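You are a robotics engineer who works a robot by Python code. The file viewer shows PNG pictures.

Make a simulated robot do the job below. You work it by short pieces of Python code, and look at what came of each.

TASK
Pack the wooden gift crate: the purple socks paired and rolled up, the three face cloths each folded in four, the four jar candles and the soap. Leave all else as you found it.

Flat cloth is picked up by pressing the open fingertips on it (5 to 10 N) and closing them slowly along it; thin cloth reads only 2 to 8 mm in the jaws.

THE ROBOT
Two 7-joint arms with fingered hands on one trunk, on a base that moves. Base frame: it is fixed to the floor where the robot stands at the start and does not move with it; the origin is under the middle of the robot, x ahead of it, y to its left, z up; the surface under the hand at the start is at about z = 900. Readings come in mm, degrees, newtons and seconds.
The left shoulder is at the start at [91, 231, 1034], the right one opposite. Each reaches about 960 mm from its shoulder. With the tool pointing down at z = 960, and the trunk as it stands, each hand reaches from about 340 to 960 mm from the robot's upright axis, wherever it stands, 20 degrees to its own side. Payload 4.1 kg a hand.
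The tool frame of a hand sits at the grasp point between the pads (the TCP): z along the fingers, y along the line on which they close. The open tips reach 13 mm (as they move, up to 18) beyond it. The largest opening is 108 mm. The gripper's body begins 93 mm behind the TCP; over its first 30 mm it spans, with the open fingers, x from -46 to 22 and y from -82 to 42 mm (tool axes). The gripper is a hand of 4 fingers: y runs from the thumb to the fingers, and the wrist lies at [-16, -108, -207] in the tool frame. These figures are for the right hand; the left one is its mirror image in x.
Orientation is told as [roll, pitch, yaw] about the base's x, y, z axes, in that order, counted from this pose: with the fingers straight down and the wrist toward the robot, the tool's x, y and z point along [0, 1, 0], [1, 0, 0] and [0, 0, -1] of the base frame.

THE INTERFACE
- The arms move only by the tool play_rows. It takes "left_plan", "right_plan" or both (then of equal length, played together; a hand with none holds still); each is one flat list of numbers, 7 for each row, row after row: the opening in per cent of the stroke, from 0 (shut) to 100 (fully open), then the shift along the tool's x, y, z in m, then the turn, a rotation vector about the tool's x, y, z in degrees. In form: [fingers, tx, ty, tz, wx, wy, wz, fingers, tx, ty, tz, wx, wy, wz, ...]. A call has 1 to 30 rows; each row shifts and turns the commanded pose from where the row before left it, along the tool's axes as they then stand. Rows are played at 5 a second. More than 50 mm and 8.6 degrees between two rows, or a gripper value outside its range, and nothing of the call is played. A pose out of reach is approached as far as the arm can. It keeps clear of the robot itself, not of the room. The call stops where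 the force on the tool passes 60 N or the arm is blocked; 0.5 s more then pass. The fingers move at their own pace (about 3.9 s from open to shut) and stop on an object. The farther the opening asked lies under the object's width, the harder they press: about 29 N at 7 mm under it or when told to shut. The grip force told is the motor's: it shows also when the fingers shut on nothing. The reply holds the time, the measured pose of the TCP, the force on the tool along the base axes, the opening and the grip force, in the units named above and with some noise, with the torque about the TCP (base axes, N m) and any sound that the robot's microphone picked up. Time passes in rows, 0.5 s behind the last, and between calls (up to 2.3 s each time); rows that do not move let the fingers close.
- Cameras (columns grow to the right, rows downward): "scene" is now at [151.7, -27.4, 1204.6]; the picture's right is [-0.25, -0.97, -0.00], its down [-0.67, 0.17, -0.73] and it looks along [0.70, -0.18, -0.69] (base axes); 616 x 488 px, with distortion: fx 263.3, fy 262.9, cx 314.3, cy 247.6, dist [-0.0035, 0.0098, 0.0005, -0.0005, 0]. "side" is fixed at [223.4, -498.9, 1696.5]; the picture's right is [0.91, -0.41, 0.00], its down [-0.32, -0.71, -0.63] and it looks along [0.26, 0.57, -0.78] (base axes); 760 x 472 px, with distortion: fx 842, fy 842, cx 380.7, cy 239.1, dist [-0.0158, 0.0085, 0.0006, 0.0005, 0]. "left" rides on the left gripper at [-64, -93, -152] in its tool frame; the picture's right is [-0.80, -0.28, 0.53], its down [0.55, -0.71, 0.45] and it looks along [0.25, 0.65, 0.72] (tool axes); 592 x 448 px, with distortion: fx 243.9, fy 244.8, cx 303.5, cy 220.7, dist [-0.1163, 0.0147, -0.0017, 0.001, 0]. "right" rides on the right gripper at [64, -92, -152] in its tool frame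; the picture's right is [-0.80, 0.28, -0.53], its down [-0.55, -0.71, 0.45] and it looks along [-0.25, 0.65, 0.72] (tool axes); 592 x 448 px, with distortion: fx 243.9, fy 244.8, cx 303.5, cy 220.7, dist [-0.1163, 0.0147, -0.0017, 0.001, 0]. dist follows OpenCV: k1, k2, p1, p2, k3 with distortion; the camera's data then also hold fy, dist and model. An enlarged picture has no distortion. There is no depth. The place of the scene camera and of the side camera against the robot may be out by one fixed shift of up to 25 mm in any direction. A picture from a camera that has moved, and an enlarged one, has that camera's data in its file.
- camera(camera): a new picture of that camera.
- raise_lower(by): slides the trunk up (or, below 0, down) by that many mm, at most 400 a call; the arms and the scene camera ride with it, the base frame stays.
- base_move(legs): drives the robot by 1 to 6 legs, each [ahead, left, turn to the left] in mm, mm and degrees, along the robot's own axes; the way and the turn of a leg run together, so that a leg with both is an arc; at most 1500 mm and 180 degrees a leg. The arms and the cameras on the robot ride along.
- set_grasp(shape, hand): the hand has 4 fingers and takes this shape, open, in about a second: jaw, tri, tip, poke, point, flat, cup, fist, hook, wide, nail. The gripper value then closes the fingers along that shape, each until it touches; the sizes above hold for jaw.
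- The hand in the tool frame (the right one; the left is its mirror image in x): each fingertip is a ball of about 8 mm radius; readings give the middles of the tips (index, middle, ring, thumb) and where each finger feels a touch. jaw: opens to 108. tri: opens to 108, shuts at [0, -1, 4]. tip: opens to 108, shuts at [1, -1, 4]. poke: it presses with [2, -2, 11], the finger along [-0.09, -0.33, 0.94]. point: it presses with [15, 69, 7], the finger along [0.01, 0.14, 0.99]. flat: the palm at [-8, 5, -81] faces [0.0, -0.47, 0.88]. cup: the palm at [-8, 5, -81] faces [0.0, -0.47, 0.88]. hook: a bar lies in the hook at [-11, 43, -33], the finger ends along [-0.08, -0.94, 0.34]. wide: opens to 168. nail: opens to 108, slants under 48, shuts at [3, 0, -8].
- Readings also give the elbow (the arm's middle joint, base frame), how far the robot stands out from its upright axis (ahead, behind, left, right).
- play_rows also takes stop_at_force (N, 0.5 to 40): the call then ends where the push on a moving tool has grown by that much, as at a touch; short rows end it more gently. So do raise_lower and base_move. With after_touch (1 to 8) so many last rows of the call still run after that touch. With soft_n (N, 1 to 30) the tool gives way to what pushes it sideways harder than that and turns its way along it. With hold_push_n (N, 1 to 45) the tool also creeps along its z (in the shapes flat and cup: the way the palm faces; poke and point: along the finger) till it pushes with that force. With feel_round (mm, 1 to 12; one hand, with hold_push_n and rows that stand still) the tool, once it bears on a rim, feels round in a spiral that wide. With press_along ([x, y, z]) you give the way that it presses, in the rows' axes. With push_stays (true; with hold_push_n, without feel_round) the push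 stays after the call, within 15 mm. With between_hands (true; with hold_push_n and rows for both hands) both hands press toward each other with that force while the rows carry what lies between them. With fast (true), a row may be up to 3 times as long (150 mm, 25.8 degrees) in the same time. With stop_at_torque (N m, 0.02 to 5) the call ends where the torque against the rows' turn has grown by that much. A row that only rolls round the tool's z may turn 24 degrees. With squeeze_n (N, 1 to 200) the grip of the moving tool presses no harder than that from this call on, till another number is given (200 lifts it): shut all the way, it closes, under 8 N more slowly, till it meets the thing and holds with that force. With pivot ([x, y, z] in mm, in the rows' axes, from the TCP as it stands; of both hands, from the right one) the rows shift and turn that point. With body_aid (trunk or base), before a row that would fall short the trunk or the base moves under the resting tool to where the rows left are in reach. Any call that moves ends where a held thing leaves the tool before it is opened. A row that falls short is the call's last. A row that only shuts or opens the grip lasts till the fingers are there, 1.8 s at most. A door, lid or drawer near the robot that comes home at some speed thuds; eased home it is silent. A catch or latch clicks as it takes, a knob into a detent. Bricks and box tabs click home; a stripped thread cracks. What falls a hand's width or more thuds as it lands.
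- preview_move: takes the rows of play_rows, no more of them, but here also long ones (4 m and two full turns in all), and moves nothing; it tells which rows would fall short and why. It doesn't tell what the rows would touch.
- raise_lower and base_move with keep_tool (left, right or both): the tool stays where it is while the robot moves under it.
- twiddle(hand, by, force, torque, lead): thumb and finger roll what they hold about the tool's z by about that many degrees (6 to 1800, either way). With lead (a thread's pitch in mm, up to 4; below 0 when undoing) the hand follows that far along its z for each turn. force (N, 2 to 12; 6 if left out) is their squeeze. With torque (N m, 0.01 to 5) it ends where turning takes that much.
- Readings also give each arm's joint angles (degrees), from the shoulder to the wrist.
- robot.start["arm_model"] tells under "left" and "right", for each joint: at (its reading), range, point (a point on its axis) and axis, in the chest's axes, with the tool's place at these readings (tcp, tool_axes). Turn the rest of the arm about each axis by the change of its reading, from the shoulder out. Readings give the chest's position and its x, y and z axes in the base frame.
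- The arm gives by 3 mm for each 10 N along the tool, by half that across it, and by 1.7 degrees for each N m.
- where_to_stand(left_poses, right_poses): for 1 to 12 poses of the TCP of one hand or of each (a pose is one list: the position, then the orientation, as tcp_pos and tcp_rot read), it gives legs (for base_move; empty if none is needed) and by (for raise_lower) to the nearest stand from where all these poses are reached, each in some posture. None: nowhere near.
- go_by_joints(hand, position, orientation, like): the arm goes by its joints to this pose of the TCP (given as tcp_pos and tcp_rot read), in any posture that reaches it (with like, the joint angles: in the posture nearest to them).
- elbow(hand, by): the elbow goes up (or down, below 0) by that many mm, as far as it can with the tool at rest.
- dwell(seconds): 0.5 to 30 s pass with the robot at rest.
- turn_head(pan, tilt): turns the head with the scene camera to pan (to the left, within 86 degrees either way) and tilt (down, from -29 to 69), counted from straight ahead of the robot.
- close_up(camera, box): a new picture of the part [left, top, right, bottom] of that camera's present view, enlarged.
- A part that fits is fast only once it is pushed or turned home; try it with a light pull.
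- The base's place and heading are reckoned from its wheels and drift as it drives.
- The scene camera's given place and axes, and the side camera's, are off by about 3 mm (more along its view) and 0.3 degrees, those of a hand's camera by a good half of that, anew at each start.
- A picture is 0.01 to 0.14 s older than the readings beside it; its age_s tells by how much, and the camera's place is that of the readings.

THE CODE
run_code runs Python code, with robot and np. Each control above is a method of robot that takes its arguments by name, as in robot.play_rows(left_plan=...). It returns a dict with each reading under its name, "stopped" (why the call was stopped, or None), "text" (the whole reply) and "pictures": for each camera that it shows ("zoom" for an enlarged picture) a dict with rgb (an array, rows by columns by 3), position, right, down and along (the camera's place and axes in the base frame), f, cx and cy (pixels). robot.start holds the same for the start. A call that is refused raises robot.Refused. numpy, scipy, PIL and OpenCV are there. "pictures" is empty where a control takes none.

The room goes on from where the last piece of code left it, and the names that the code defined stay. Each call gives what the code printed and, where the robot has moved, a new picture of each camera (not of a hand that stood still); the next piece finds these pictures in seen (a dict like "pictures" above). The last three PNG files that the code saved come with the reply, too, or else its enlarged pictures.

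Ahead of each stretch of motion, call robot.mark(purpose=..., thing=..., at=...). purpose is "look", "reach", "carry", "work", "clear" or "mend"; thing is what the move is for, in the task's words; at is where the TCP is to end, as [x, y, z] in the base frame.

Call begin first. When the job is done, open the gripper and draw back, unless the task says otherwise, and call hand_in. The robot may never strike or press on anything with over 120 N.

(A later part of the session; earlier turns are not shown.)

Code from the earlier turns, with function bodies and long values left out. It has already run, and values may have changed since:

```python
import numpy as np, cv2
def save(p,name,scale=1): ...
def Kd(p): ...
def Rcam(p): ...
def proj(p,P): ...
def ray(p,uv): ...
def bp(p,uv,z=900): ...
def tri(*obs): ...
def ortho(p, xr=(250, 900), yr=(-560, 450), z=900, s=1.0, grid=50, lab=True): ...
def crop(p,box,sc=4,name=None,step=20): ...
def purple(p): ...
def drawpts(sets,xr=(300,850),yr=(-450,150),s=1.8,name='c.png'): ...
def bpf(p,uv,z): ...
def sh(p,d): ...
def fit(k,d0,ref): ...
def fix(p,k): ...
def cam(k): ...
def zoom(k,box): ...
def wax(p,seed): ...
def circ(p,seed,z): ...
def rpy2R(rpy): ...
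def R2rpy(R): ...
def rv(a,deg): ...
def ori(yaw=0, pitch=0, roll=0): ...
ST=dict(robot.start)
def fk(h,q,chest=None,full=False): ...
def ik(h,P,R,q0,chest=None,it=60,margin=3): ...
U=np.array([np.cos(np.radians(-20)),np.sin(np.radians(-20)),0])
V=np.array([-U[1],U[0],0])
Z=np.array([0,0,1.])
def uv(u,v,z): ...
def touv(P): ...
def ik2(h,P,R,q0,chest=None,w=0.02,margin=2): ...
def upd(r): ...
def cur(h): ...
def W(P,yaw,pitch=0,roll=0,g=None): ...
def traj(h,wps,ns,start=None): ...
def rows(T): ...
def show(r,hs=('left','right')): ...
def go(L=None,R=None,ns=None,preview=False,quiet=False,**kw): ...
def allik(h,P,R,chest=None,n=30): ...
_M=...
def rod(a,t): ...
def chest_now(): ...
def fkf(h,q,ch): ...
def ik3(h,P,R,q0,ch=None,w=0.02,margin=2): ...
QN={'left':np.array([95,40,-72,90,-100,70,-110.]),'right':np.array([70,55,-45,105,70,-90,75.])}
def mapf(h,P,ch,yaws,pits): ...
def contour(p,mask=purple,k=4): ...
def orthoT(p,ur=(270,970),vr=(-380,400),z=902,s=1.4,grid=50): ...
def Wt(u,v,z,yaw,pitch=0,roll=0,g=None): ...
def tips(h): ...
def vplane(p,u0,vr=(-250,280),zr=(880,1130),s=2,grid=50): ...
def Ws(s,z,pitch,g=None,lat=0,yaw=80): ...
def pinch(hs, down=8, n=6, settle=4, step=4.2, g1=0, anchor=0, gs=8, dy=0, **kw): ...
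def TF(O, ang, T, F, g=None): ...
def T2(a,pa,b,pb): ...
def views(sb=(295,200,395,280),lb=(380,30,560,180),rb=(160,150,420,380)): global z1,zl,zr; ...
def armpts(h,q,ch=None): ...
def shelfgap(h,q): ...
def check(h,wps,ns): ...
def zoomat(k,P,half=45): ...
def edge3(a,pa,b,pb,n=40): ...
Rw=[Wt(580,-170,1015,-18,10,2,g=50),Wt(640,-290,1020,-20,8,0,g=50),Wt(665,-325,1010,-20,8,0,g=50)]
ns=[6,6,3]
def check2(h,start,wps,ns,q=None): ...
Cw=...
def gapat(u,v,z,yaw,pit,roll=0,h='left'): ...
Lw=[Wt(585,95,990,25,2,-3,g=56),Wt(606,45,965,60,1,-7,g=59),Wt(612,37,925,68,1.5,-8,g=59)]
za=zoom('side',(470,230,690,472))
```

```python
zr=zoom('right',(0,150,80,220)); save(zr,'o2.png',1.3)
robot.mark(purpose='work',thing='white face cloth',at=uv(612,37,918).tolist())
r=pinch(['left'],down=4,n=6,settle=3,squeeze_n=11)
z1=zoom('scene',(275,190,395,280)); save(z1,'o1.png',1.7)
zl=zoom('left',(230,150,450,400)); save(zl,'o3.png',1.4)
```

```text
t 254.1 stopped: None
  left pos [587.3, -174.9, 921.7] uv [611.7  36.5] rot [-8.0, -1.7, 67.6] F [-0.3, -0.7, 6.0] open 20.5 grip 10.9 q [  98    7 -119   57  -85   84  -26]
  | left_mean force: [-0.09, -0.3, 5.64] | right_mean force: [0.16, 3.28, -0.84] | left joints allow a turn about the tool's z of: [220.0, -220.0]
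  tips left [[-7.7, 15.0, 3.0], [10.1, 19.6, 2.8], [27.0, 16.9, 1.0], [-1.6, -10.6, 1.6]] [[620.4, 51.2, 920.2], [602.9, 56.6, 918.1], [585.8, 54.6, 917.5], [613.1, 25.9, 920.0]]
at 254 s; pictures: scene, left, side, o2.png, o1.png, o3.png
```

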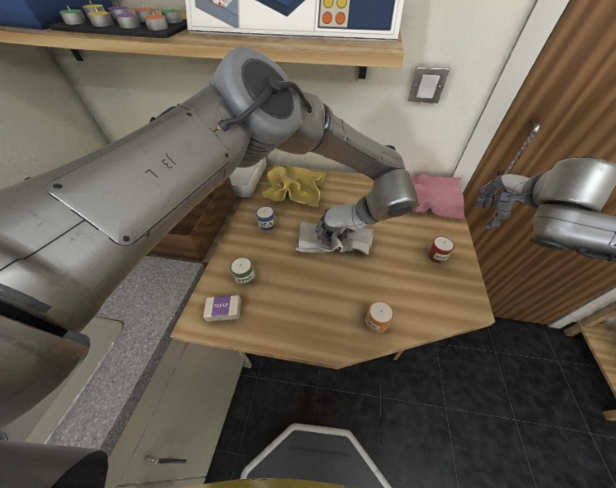

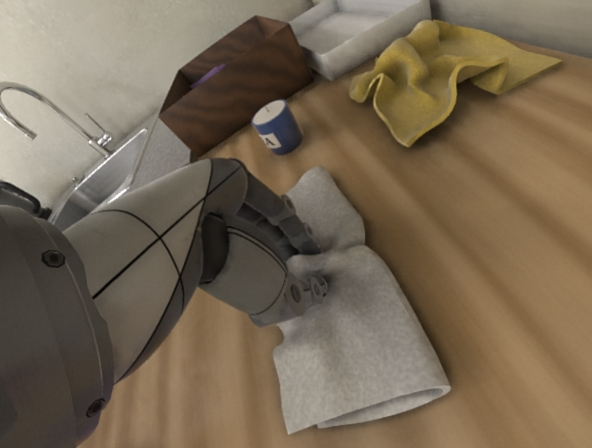

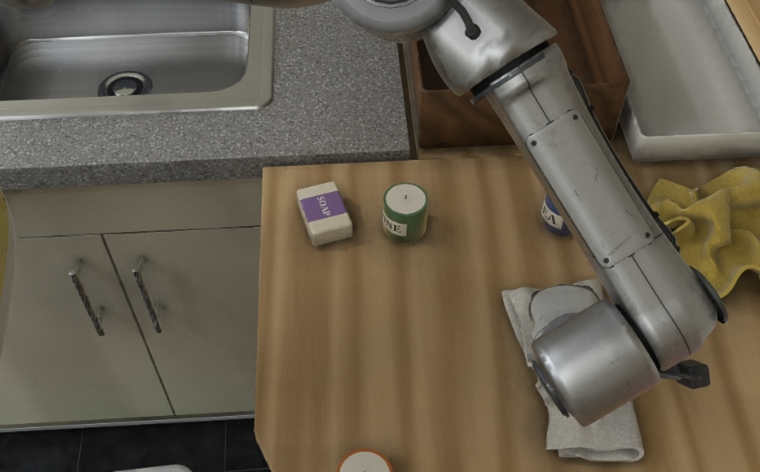

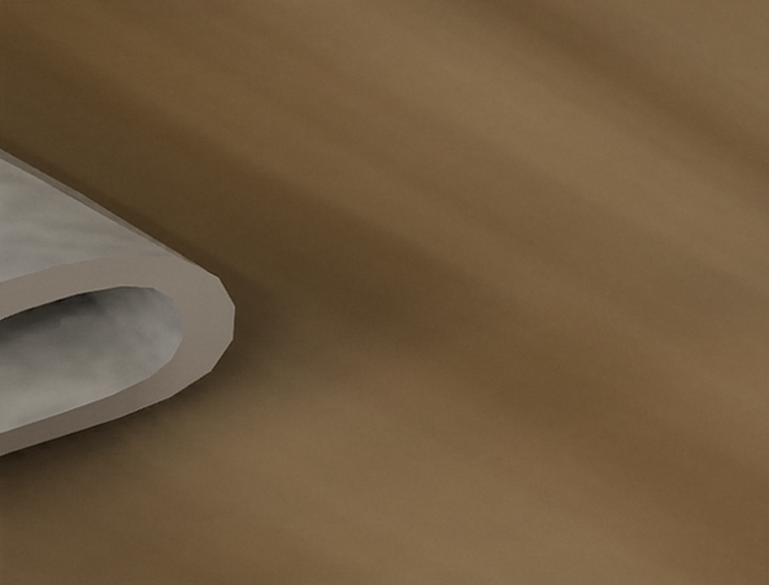

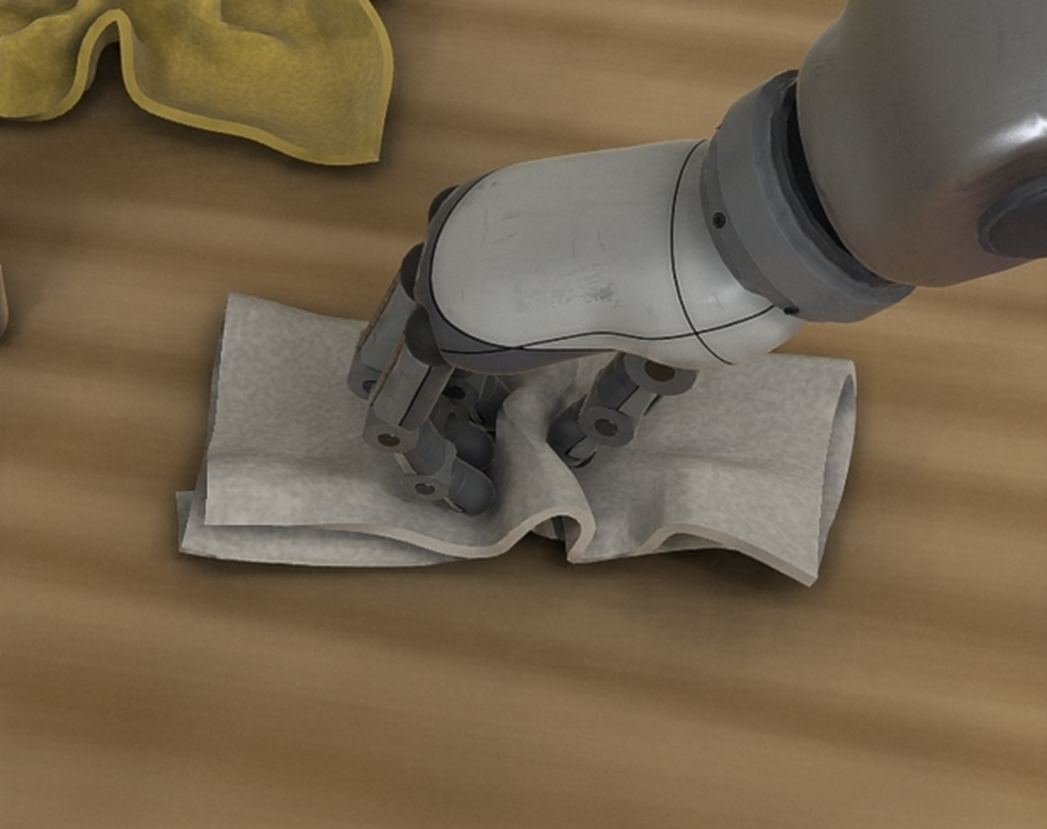

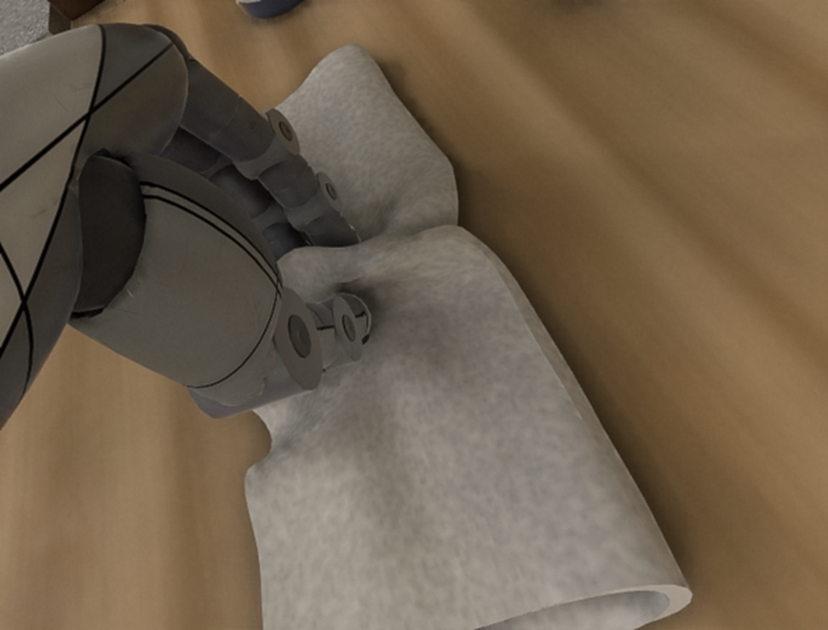

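```python
Lw=[Wt(606,39,975,67,2,-8),Wt(585,70,1050,66,6,-9),Wt(570,150,1100,65,12,-10)]
ns=[4,3,3]
check('left',Lw,ns)
robot.mark(purpose='carry',thing='white face cloth',at=uv(675,625,940).tolist())
r=go(L=Lw,ns=ns)
z1=zoomat('scene',np.array(ST['left_tcp_pos'])-[0,0,40],70); save(z1,'o1.png',1.5)
z2=zoomat('side',np.array(ST['left_tcp_pos'])-[0,0,50],150); save(z2,'o2.png',1.3)
```

```text
left shelf/wall gap [104, 90, 62, 41, 45, 58, 58]
t 257.4 stopped: None
  left pos [587.5, -52.2, 1096.7] uv [569.9 151.9] rot [-10.1, -11.9, 65.3] F [-0.4, -1.1, 0.4] open 15.3 grip 11.2 q [ 117   26 -120   89  -86   91  -22]
  | left joints allow a turn about the tool's z of: [140.0, -220.0]
at 259 s; pictures: scene, left, side, o1.png, o2.png
```

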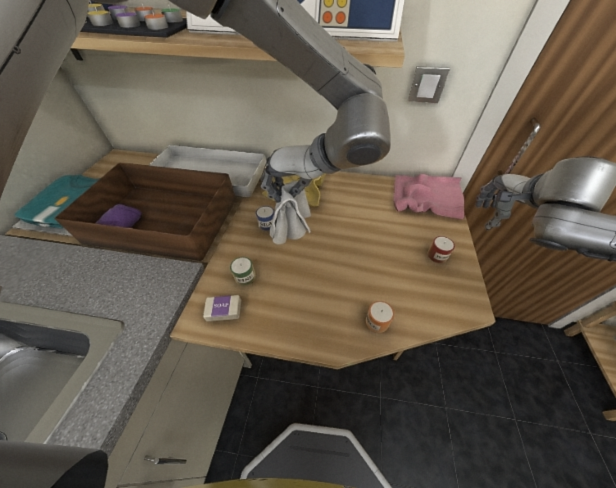

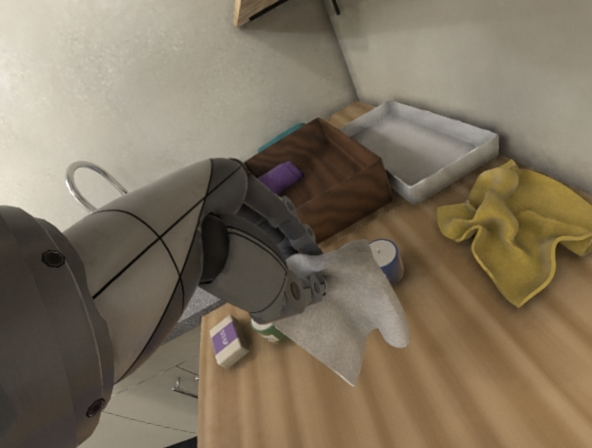

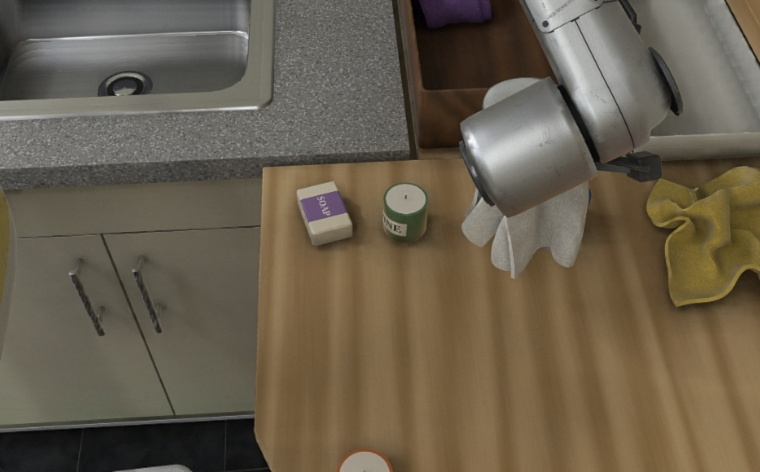

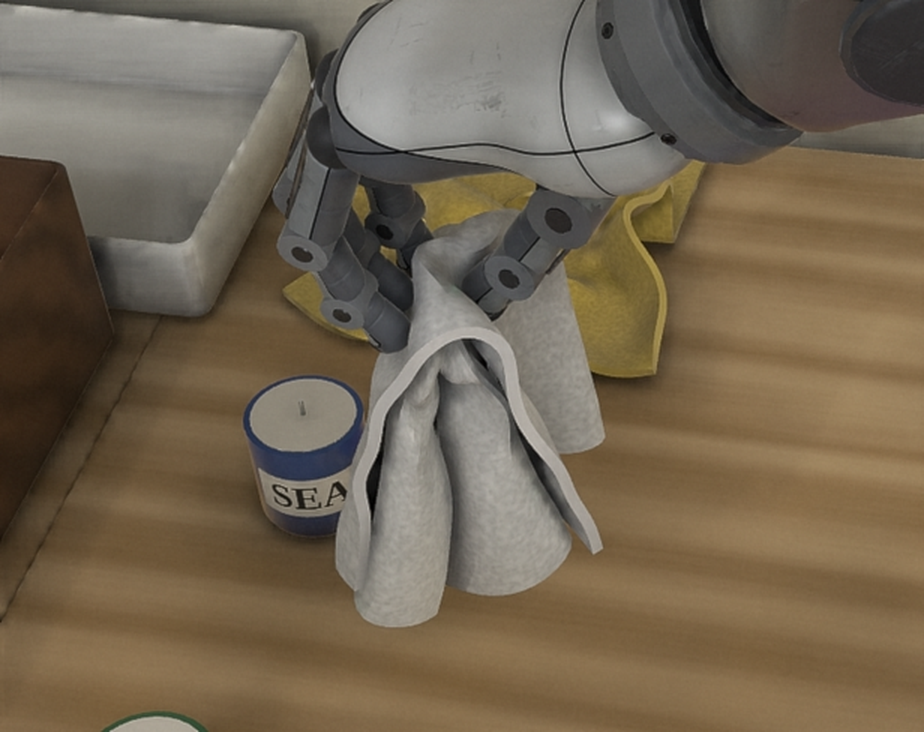

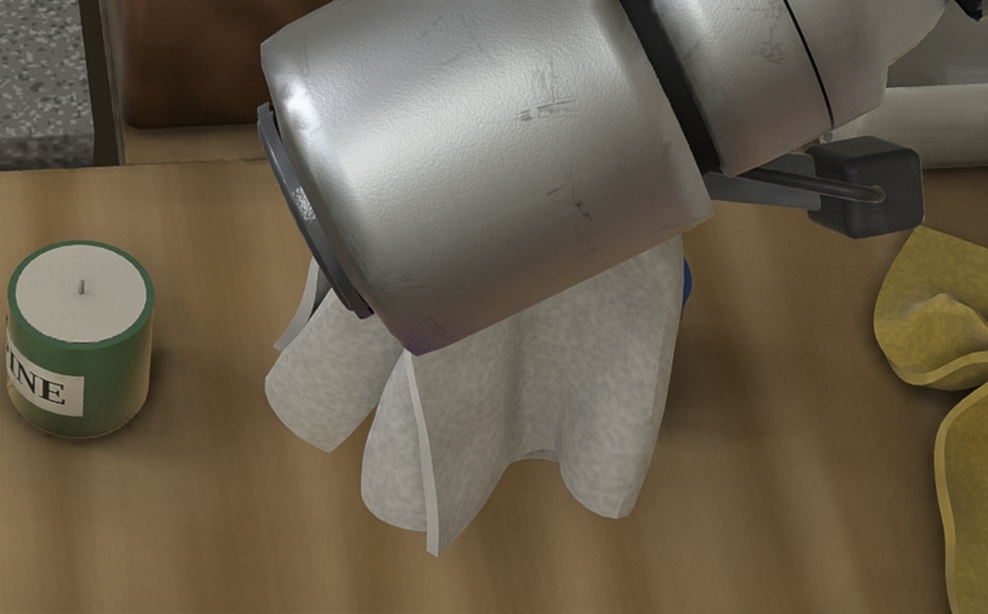

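```python
l=cam('left')
print('A',T2(z1,(600/1.5,549/1.5),z2,(436/1.3,555/1.3)), T2(l,(353,386),z2,(436/1.3,555/1.3)))
print('right far',T2(z1,(600/1.5,447/1.5),z2,(622/1.3,517/1.3)),T2(l,(403,347),z2,(622/1.3,517/1.3)))
print('B',T2(z1,(355/1.5,592/1.5),z2,(275/1.3,347/1.3)))
print('left tube corner',T2(z1,(437/1.5,612/1.5),z2,(330/1.3,451/1.3)))
print('left tube near',T2(z1,(375/1.5,623/1.5),z2,(266/1.3,385/1.3)))
print('right tube near',T2(z1,(510/1.5,595/1.5),z2,(365/1.3,500/1.3)))
print(tips('left'))
z3=zoom('scene',(262,185,322,250)); save(z3,'o1.png',1.7)
z4=zoom('left',(260,220,430,400)); save(z4,'o2.png',1.4)
```

```text
A ([549.4, 100.1, 992.7], [0.1, 0.1]) ([548.6, 96.0, 997.2], [0.8, 0.8])
right far ([609.6, 111.3, 988.6], [1.7, 1.7]) ([604.7, 101.4, 1005.2], [0.7, 0.7])
B ([510.8, 183.4, 997.1], [0.0, 0.0])
left tube corner ([527.5, 159.2, 971.6], [0.1, 0.1])
left tube near ([507.6, 176.8, 985.3], [0.5, 0.5])
right tube near ([533.6, 132.1, 979.5], [0.4, 0.4])
[[ 579.6  166.3 1097.6]
 [ 562.3  171.4 1095.1]
 [ 544.5  169.3 1093.6]
 [ 570.6  142.5 1092.9]]
at 259 s; pictures: o1.png, o2.png
```

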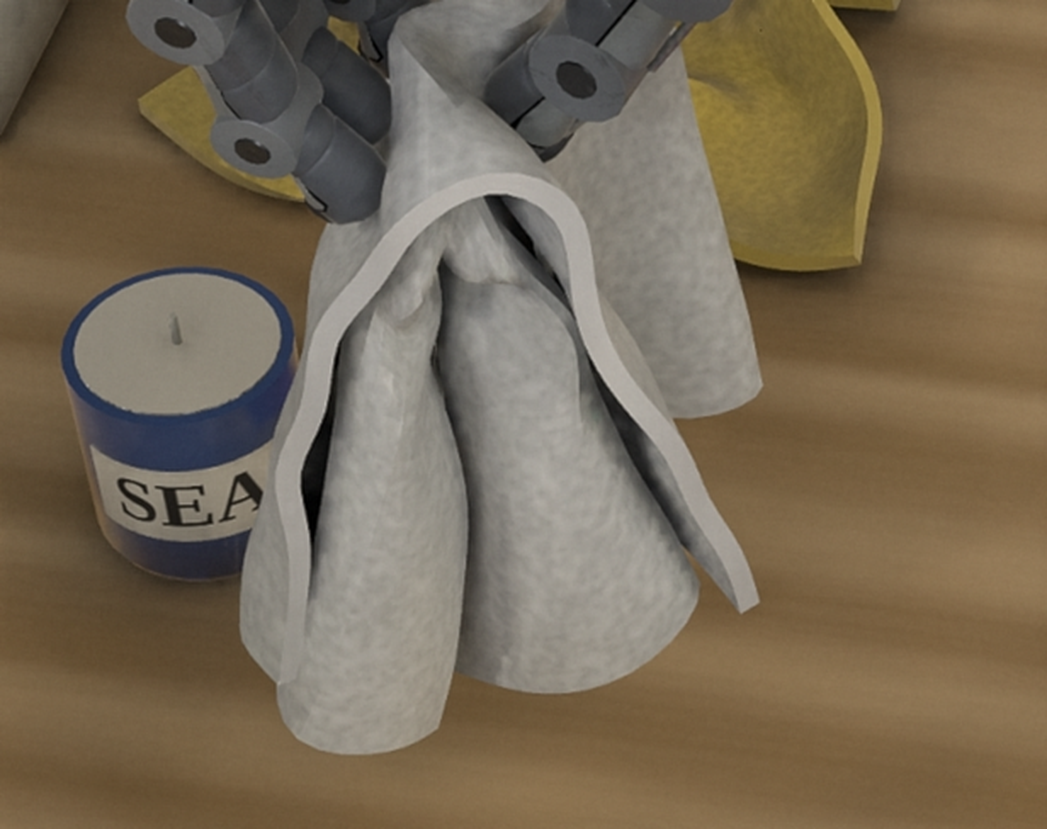

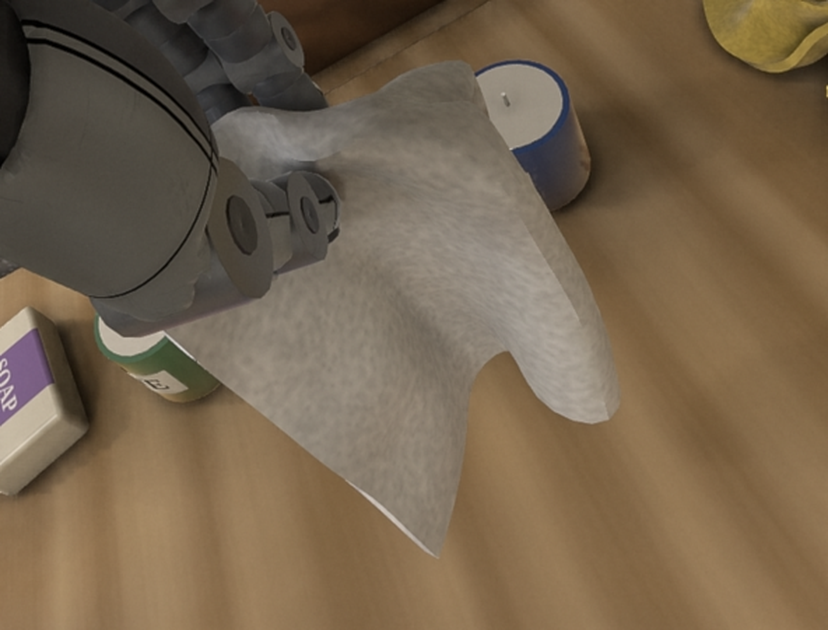

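```python
def marg(h,P,yaw,pit,roll,q0=None):
    q,ep,er=ik3(h,np.array(P,float),ori(yaw,pit,roll),np.array(QN[h] if q0 is None else q0,float)); rg=_M[h][5]
    return (int(min((q-rg[:,0]).min(),(rg[:,1]-q).min())) if ep<2 and er<1 else -99), q
for P in [(555,108,1005),(600,20,1005),(600,-50,1020)]:
    print(P)
    for yaw in (-75,-60,-45,-30):
        print('  yaw',yaw,[(ro,pi,marg('right',uv(*P),yaw,pi,ro)[0]) for ro in (45,60,75) for pi in (0,-20)])
z5=zoom('right',(0,0,200,150)); save(z5,'o1.png',1.2)
z6=zoom('side',(455,190,595,290)); save(z6,'o2.png',1.5)
```

```text
(555, 108, 1005)
  yaw -75 [(45, 0, 11), (45, -20, 11), (60, 0, 23), (60, -20, 21), (75, 0, 16), (75, -20, 17)]
  yaw -60 [(45, 0, 19), (45, -20, 18), (60, 0, 31), (60, -20, 27), (75, 0, 27), (75, -20, 22)]
  yaw -45 [(45, 0, 29), (45, -20, 27), (60, 0, 30), (60, -20, 27), (75, 0, 21), (75, -20, 26)]
  yaw -30 [(45, 0, 27), (45, -20, 28), (60, 0, 28), (60, -20, 27), (75, 0, 29), (75, -20, 29)]
(600, 20, 1005)
  yaw -75 [(45, 0, 16), (45, -20, 14), (60, 0, 30), (60, -20, 29), (75, 0, 21), (75, -20, 24)]
  yaw -60 [(45, 0, 25), (45, -20, 24), (60, 0, 31), (60, -20, 27), (75, 0, 24), (75, -20, 25)]
  yaw -45 [(45, 0, 26), (45, -20, 26), (60, 0, 28), (60, -20, 26), (75, 0, 26), (75, -20, 28)]
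  yaw -30 [(45, 0, 26), (45, -20, 28), (60, 0, 28), (60, -20, 28), (75, 0, 31), (75, -20, 29)]
(600, -50, 1020)
  yaw -75 [(45, 0, 16), (45, -20, 14), (60, 0, 28), (60, -20, 23), (75, 0, 31), (75, -20, 26)]
  yaw -60 [(45, 0, 21), (45, -20, 20), (60, 0, 24), (60, -20, 20), (75, 0, 24), (75, -20, 23)]
  yaw -45 [(45, 0, 20), (45, -20, 21), (60, 0, 22), (60, -20, 21), (75, 0, 25), (75, -20, 22)]
  yaw -30 [(45, 0, 21), (45, -20, 24), (60, 0, 23), (60, -20, 24), (75, 0, 27), (75, -20, 25)]
at 259 s; pictures: o1.png, o2.png
```

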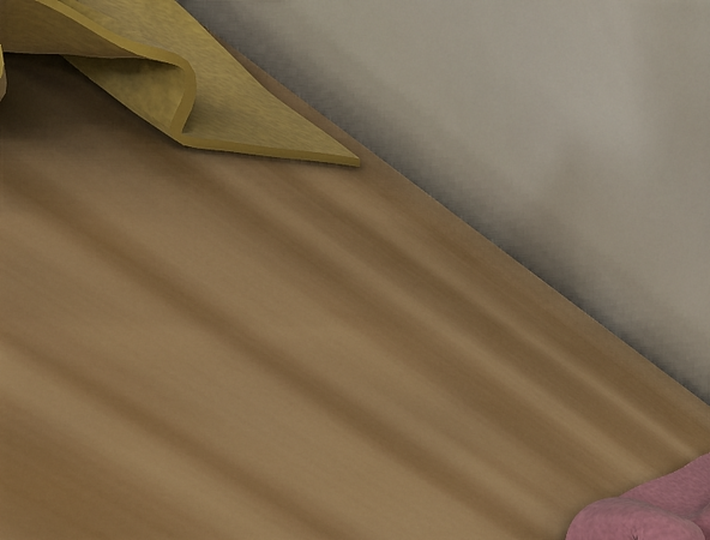

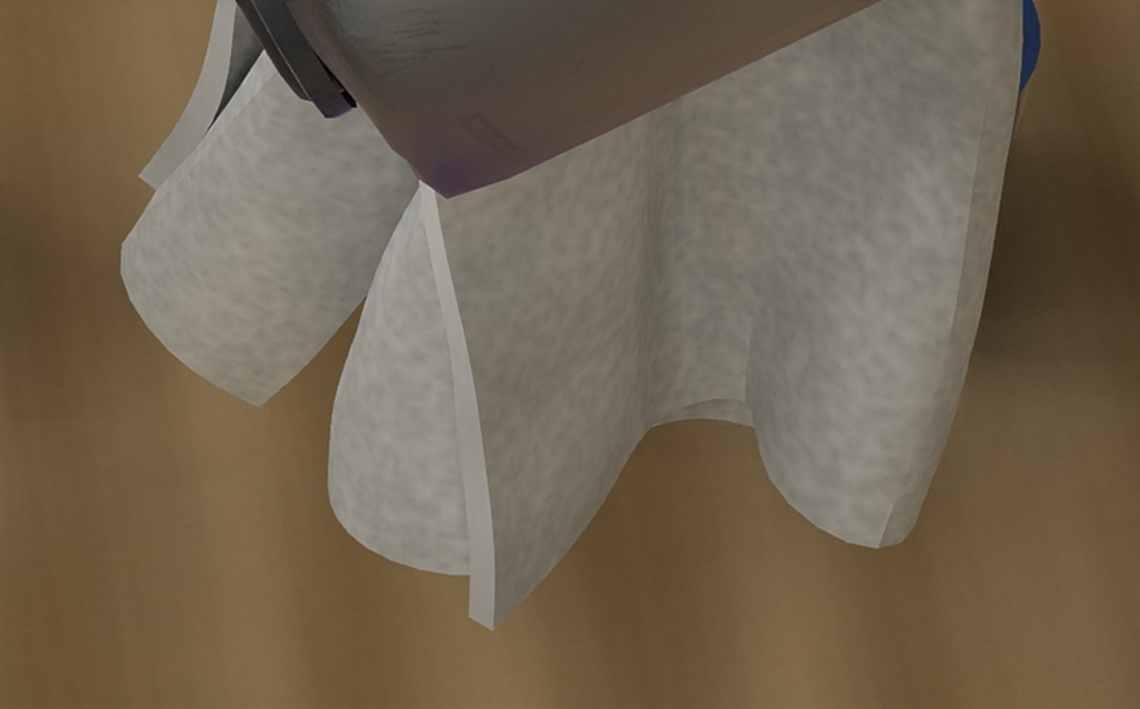

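```python
En=edge3(z6,np.array([(482,624),(481,520),(468,400),(450,290),(428,190)])/1.5,z3,np.array([(748,608),(728,540),(690,480),(645,415),(603,355)])/1.7)
print(En[::2])
Ee=edge3(z6,np.array([(493,630),(570,545),(620,465),(652,425),(720,399)])/1.5,z4,np.array([(438,557),(455,490),(463,420),(475,370),(505,351)])/1.4)
print(Ee[::2])
Et=edge3(z6,np.array([(468,574),(400,562),(345,530),(329,480)])/1.5,z3,np.array([(697,592),(670,645),(600,685),(520,690)])/1.7)
print(Et[::3])
```

```text
[[ 548.6  100.9  992.2]
 [ 547.5  101.9 1001.2]
 [ 546.7  103.3 1009.3]
 [ 545.9  105.3 1016.9]
 [ 544.8  107.7 1023.8]
 [ 543.6  110.4 1030.5]
 [ 542.3  112.8 1037.2]
 [ 541.   115.3 1043.9]
 [ 539.4  117.6 1050.5]
 [ 537.9  119.8 1057.2]
 [ 536.   122.  1063.9]]
[[ 549.5   95.8  996.2]
 [ 553.2   99.7  995. ]
 [ 555.5  106.5  985.7]
 [ 558.8  111.9  982.2]
 [ 562.6  116.2  982.4]
 [ 566.3  121.   982.4]
 [ 570.   126.3  982. ]
 [ 574.   132.5  980.3]
 [ 578.2  138.1  979.1]
 [ 578.8  133.   991.7]
 [ 579.8  127.9 1002.5]
 [ 583.8  128.4 1004.9]
 [ 589.5  133.   997.7]]
[[548.6 110.2 993.7]
 [546.1 113.1 988.2]
 [542.3 114.1 988.4]
 [538.6 115.6 988.6]
 [535.8 120.6 985.1]
 [533.8 125.7 982.8]
 [533.1 131.  981.5]
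 [533.8 137.8 979. ]
 [535.8 143.5 973.8]]
at 259 s; pictures: none, as the robot has not moved
```

```python
Rg=ori(-54,10,70); M=np.array([U,V,Z]); Ru=M@Rg
print('x',Ru[:,0].round(2).tolist(),'y',Ru[:,1].round(2).tolist(),'z',Ru[:,2].round(2).tolist())
G=np.array([555,114,1010.])
tcp=G+9*Ru[:,1]-3*Ru[:,2]
pre=tcp-38*Ru[:,2]
print(tcp,pre,'wrist',pre+Ru@[-16,-108,-207],'cam',pre+Ru@[64,-92,-152])
Rw=[Wt(610,-200,1045,-33,9,25,g=40),Wt(545,-20,1045,-50,10,60,g=26),Wt(*pre,-54,10,70,g=22)]
ns=[6,7,5]
go(R=Rw,ns=ns,preview=True)
T=traj('right',Rw,ns); q=np.array(ST['right_joint angles'])
def segd(a,b,c,d):
    t=np.linspace(0,1,15)[:,None]; P=a+t*(b-a); Q=c+t*(d-c)
    return np.linalg.norm(P[:,None]-Q[None],axis=2).min()
for w in T[::3]:
    q,ep,er=ik3('right',w[:3],ori(*w[3:6]),q,w=0.05)
    A_=armpts('right',q); B_=armpts('left',np.array(ST['left_joint angles']))
    print(int(min(segd(a,b,c,d)-r1-r2 for a,b,r1 in A_ for c,d,r2 in B_)), int(min(min(a[2],b[2])-r1 for a,b,r1 in A_)),q.round())
```

```text
x [0.06, 0.37, 0.93] y [0.82, -0.55, 0.17] z [0.57, 0.75, -0.34]
[ 560.6  106.8 1012.6] [ 538.8   78.5 1025.4] wrist [ 330.7  -22.4 1061.5] cam [ 379.9   39.7 1119.8]
right max step 30.9 max turn 6.0
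every row is in reach
right fingertips at the last pose, as now bent (base frame): [[558.0, -132.0, 1037.0], [555.0, -139.0, 1020.0], [549.0, -148.0, 1005.0], [515.0, -82.0, 1014.0]]
233 1079 [ 49.  75. -66. 113.  31. -52.  75.]
209 1095 [ 46.  74. -63. 119.  30. -55.  85.]
163 1092 [ 39.  69. -56. 128.  20. -60. 104.]
117 1042 [ 30.  56. -53. 131.   2. -65. 118.]
89 948 [ 23.  39. -55. 129. -21. -67. 127.]
87 898 [ 20.  26. -58. 121. -36. -65. 133.]
98 879 [ 19.  18. -59. 112. -45. -62. 138.]
at 259 s; pictures: scene, side
```

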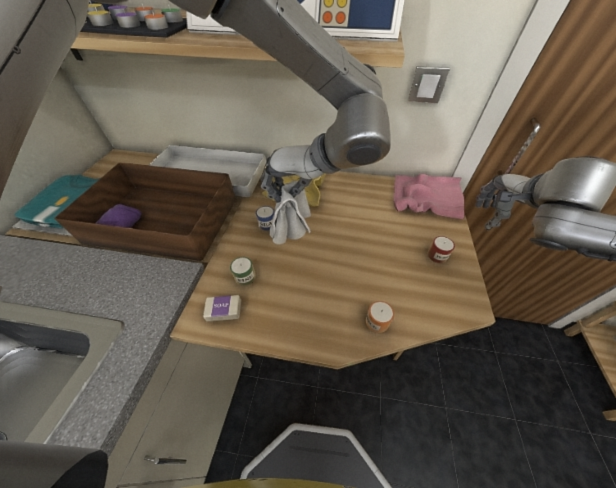

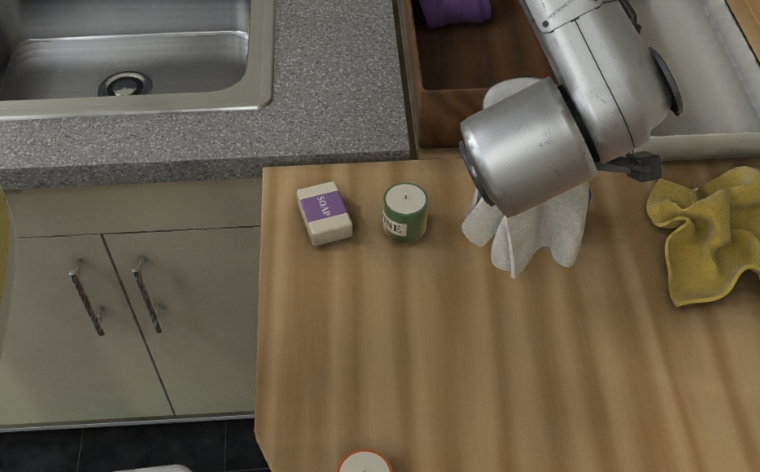

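```python
OBS={'spice':(385,-78),'berry':(602,-238),'pine':(454,252),'sea':(645,248)}
def lowgap(h,q):
    g={}
    for a,b,rad in armpts(h,q):
        P=touv(a+np.linspace(0,1,14)[:,None]*(b-a))
        d=np.stack([np.maximum(278-P[:,0],0),np.maximum(P[:,2]-900,0)],1)
        g['table']=min(g.get('table',1e9),np.linalg.norm(d,axis=1).min()-rad)
        for k,c in OBS.items():
            d=np.stack([np.maximum(np.linalg.norm(P[:,:2]-c,axis=1)-26,0),np.maximum(P[:,2]-961,0)],1)
            g[k]=min(g.get(k,1e9),np.linalg.norm(d,axis=1).min()-rad)
    return {k:int(v) for k,v in g.items()}
Rw2=Rw+[Wt(*tcp,-54,10,70)]
T=traj('right',Rw2,ns+[3]); q=np.array(ST['right_joint angles'])
for w in T[::3]:
    q,ep,er=ik3('right',w[:3],ori(*w[3:6]),q,w=0.05); print(lowgap('right',q),[touv(c[1]).round().tolist() for c in armpts('right',q)[:3]])
```

```text
{'table': 180, 'spice': 243, 'berry': 129, 'pine': 522, 'sea': 523} [[270.0, -557.0, 1257.0], [485.0, -325.0, 1156.0], [543.0, -347.0, 1214.0]]
{'table': 195, 'spice': 228, 'berry': 138, 'pine': 504, 'sea': 502} [[266.0, -559.0, 1250.0], [459.0, -302.0, 1167.0], [518.0, -322.0, 1225.0]]
{'table': 192, 'spice': 185, 'berry': 145, 'pine': 456, 'sea': 459} [[263.0, -549.0, 1203.0], [413.0, -257.0, 1158.0], [468.0, -273.0, 1221.0]]
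{'table': 143, 'spice': 117, 'berry': 147, 'pine': 388, 'sea': 408} [[256.0, -510.0, 1112.0], [371.0, -199.0, 1117.0], [417.0, -217.0, 1186.0]]
{'table': 56, 'spice': 51, 'berry': 176, 'pine': 312, 'sea': 356} [[233.0, -436.0, 1018.0], [331.0, -123.0, 1069.0], [366.0, -149.0, 1143.0]]
{'table': 24, 'spice': 26, 'berry': 215, 'pine': 246, 'sea': 310} [[214.0, -366.0, 969.0], [311.0, -55.0, 1033.0], [337.0, -84.0, 1109.0]]
{'table': 16, 'spice': 15, 'berry': 244, 'pine': 188, 'sea': 264} [[207.0, -311.0, 949.0], [314.0, -2.0, 1002.0], [336.0, -29.0, 1080.0]]
{'table': 6, 'spice': 1, 'berry': 251, 'pine': 155, 'sea': 226} [[216.0, -281.0, 947.0], [337.0, 25.0, 988.0], [357.0, 0.0, 1067.0]]
at 259 s; pictures: none, as the robot has not moved
```

```python
D=np.array([0,-40,80.])
Lw=[Wt(570,140,1125,65.3,12,-10),Wt(570,118,1168,65.3,12,-10),Wt(570,112,1177,65.3,12,-10)]
Rw=[Wt(610,-220,1075,-33,9,25,g=40),Wt(545,-55,1115,-50,10,60,g=26),Wt(*(pre+D),-54,10,70,g=22)]
ns=[6,7,5]
check('left',Lw,ns)
T=traj('right',Rw+[Wt(*(tcp+D),-54,10,70)],ns+[3]); TL=traj('left',Lw+[Lw[-1]],ns+[3]); q=np.array(ST['right_joint angles']); ql=np.array(ST['left_joint angles'])
for w,wl in zip(T[::3],TL[::3]):
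    q,ep,er=ik3('right',w[:3],ori(*w[3:6]),q,w=0.05); ql,_,_=ik3('left',wl[:3],ori(*wl[3:6]),ql,w=0.05)
    print(lowgap('right',q),int(min(segd(a,b,c,d)-r1-r2 for a,b,r1 in armpts('right',q) for c,d,r2 in armpts('left',ql))))
robot.mark(purpose='mend',thing='white face cloth',at=uv(*(tcp+D)).tolist())
r=go(L=Lw,R=Rw,ns=ns)
z1=zoomat('scene',uv(*(G+D)),50); save(z1,'o1.png',1.5)
z2=zoomat('right',uv(*(G+D)),90); save(z2,'o2.png',1.5)
z3=zoomat('left',uv(*(G+D)),90); save(z3,'o3.png',1.5)
```

```text
left shelf/wall gap [57, 57, 57, 58, 60, 64, 68, 71, 74, 75, 75]
{'table': 180, 'spice': 243, 'berry': 129, 'pine': 522, 'sea': 523} 231
{'table': 204, 'spice': 239, 'berry': 148, 'pine': 514, 'sea': 512} 211
{'table': 222, 'spice': 221, 'berry': 175, 'pine': 486, 'sea': 488} 166
{'table': 197, 'spice': 177, 'berry': 191, 'pine': 436, 'sea': 454} 116
{'table': 102, 'spice': 123, 'berry': 213, 'pine': 374, 'sea': 412} 86
{'table': 43, 'spice': 88, 'berry': 236, 'pine': 311, 'sea': 368} 88
{'table': 17, 'spice': 60, 'berry': 245, 'pine': 256, 'sea': 323} 98
{'table': 10, 'spice': 38, 'berry': 234, 'pine': 219, 'sea': 286} 90
t 263.8 stopped: None
  left pos [573.5, -90.6, 1177.7] uv [569.9 111. ] rot [-10.1, -12.0, 65.3] F [0.2, 0.8, -1.7] open 14.4 grip 11.1 q [ 124   26 -116   85  -80   98  -28]
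  right pos [519.0, -147.6, 1104.7] uv [538.2  38.8] rot [69.9, -10.3, -54.0] F [-0.5, 1.0, 0.0] open 22.3 grip 0.1 q [ 29  28 -62 127 -34 -75 137]
  | left joints allow a turn about the tool's z of: [130.0, -220.0] | right joints allow a turn about the tool's z of: [70.0, -200.0]
at 264 s; pictures: scene, right, left, side, o1.png, o2.png, o3.png
```

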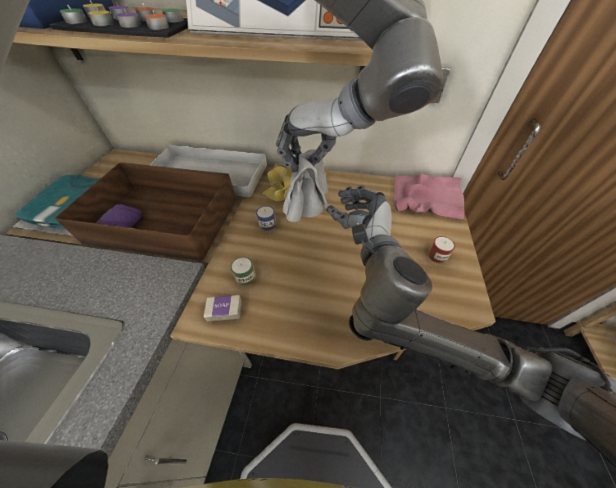

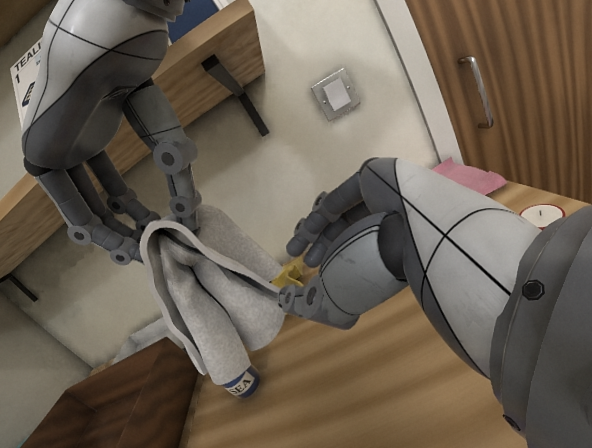

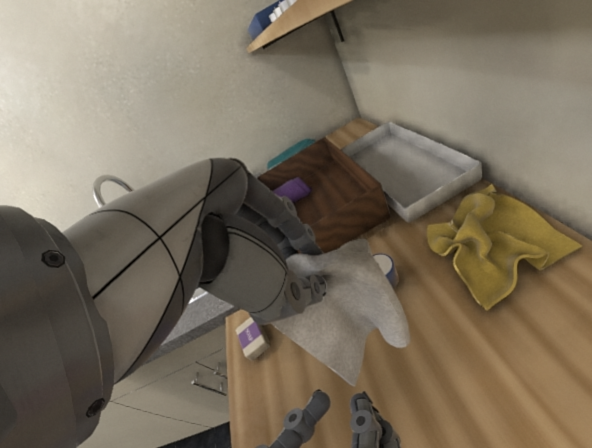

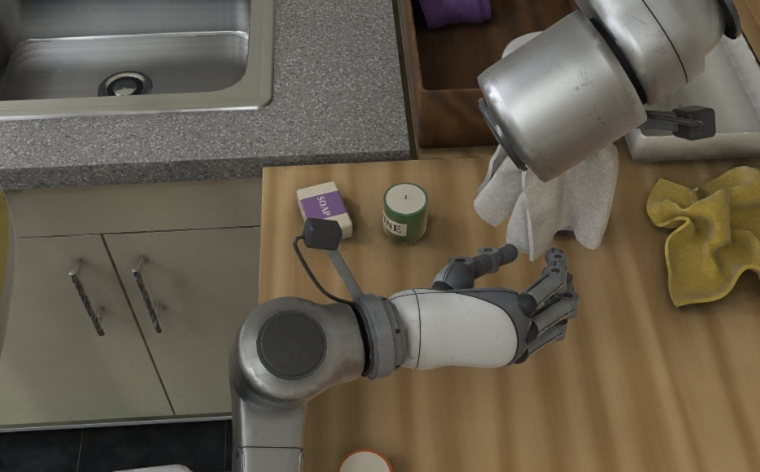

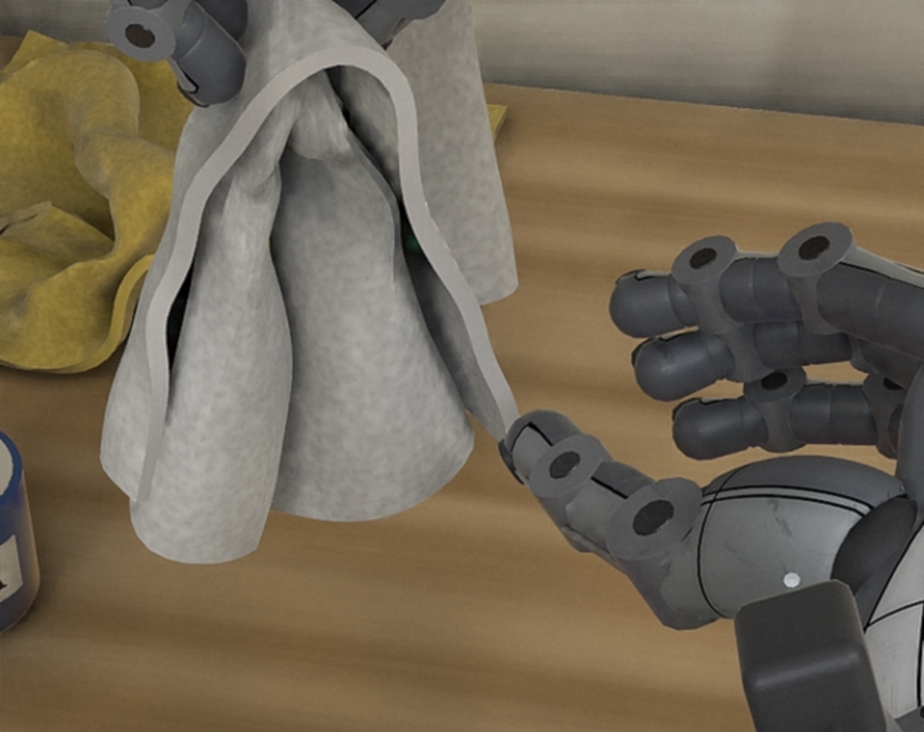

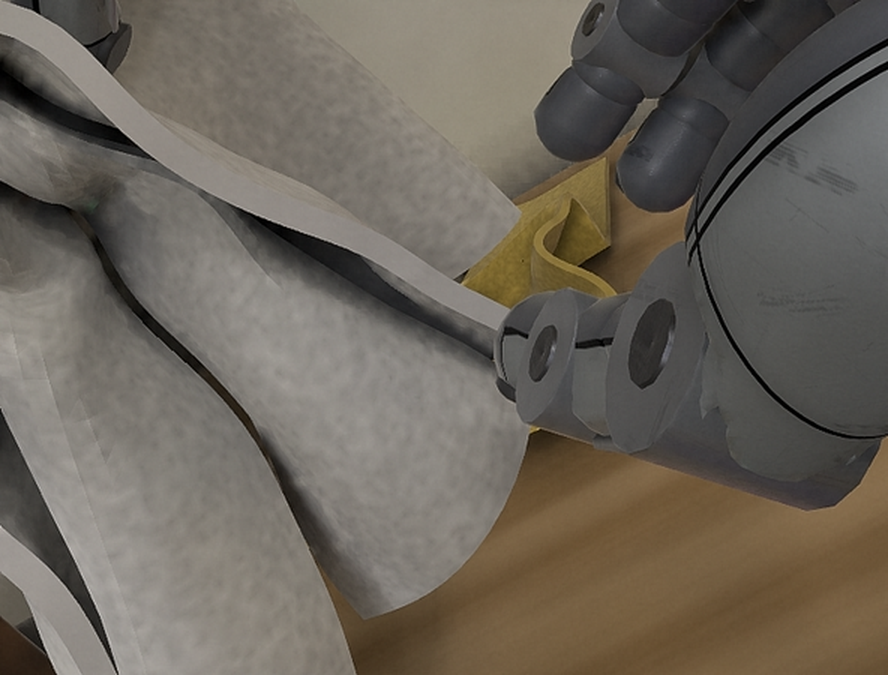

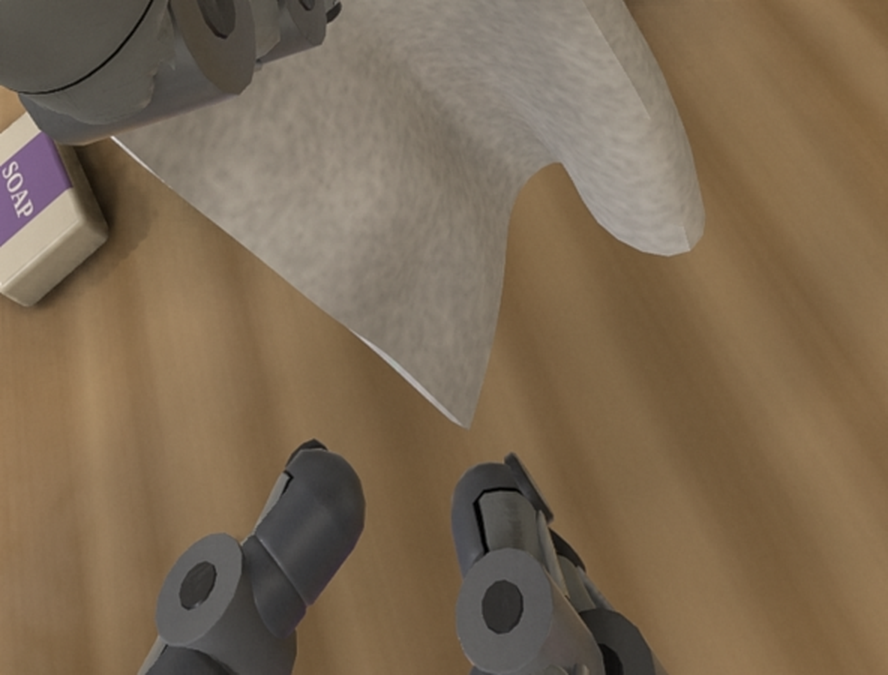

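```python
p1=tcp+D+np.array([0,-1,1])+2*Ru[:,2]
p2=p1-9*Ru[:,1]
print(lowgap('right',np.array(ST['right_joint angles'])))
r=go(R=[Wt(*p1,-54,10,70,g=22),Wt(*p2,-54,10,70,g=0),Wt(*p2,-54,10,70,g=0)],ns=[4,5,3],squeeze_n=10)
print(ST['right_fingertips'],tips('right'))
z1=zoomat('scene',uv(*(G+D)),50); save(z1,'o1.png',1.5)
z2=zoomat('right',uv(*(G+D)),90); save(z2,'o2.png',1.5)
z3=zoomat('left',uv(*(G+D)),90); save(z3,'o3.png',1.5)
```

```text
{'table': 29, 'spice': 62, 'berry': 240, 'pine': 259, 'sea': 325}
t 267.1 stopped: None
  right pos [545.8, -121.8, 1091.8] uv [554.5  72.2] rot [70.3, -9.9, -54.1] F [1.6, 2.6, -0.6] open 4.3 grip 10.1 q [ 31  23 -63 120 -35 -74 139]
  | left_mean force: [0.3, 0.77, -1.72] | right_mean force: [1.46, 2.51, -0.53] | right joints allow a turn about the tool's z of: [90.0, -200.0]
[[9.3, 8.7, 3.6], [-8.8, 8.7, 2.7], [-27.3, 5.0, -0.5], [1.3, -6.9, 1.9]] [[ 564.2   73.5 1100.7]
 [ 562.7   66.2 1084.2]
 [ 556.8   59.  1067.5]
 [ 550.1   77.9 1091.2]]
at 267 s; pictures: scene, right, side, o1.png, o2.png, o3.png
```

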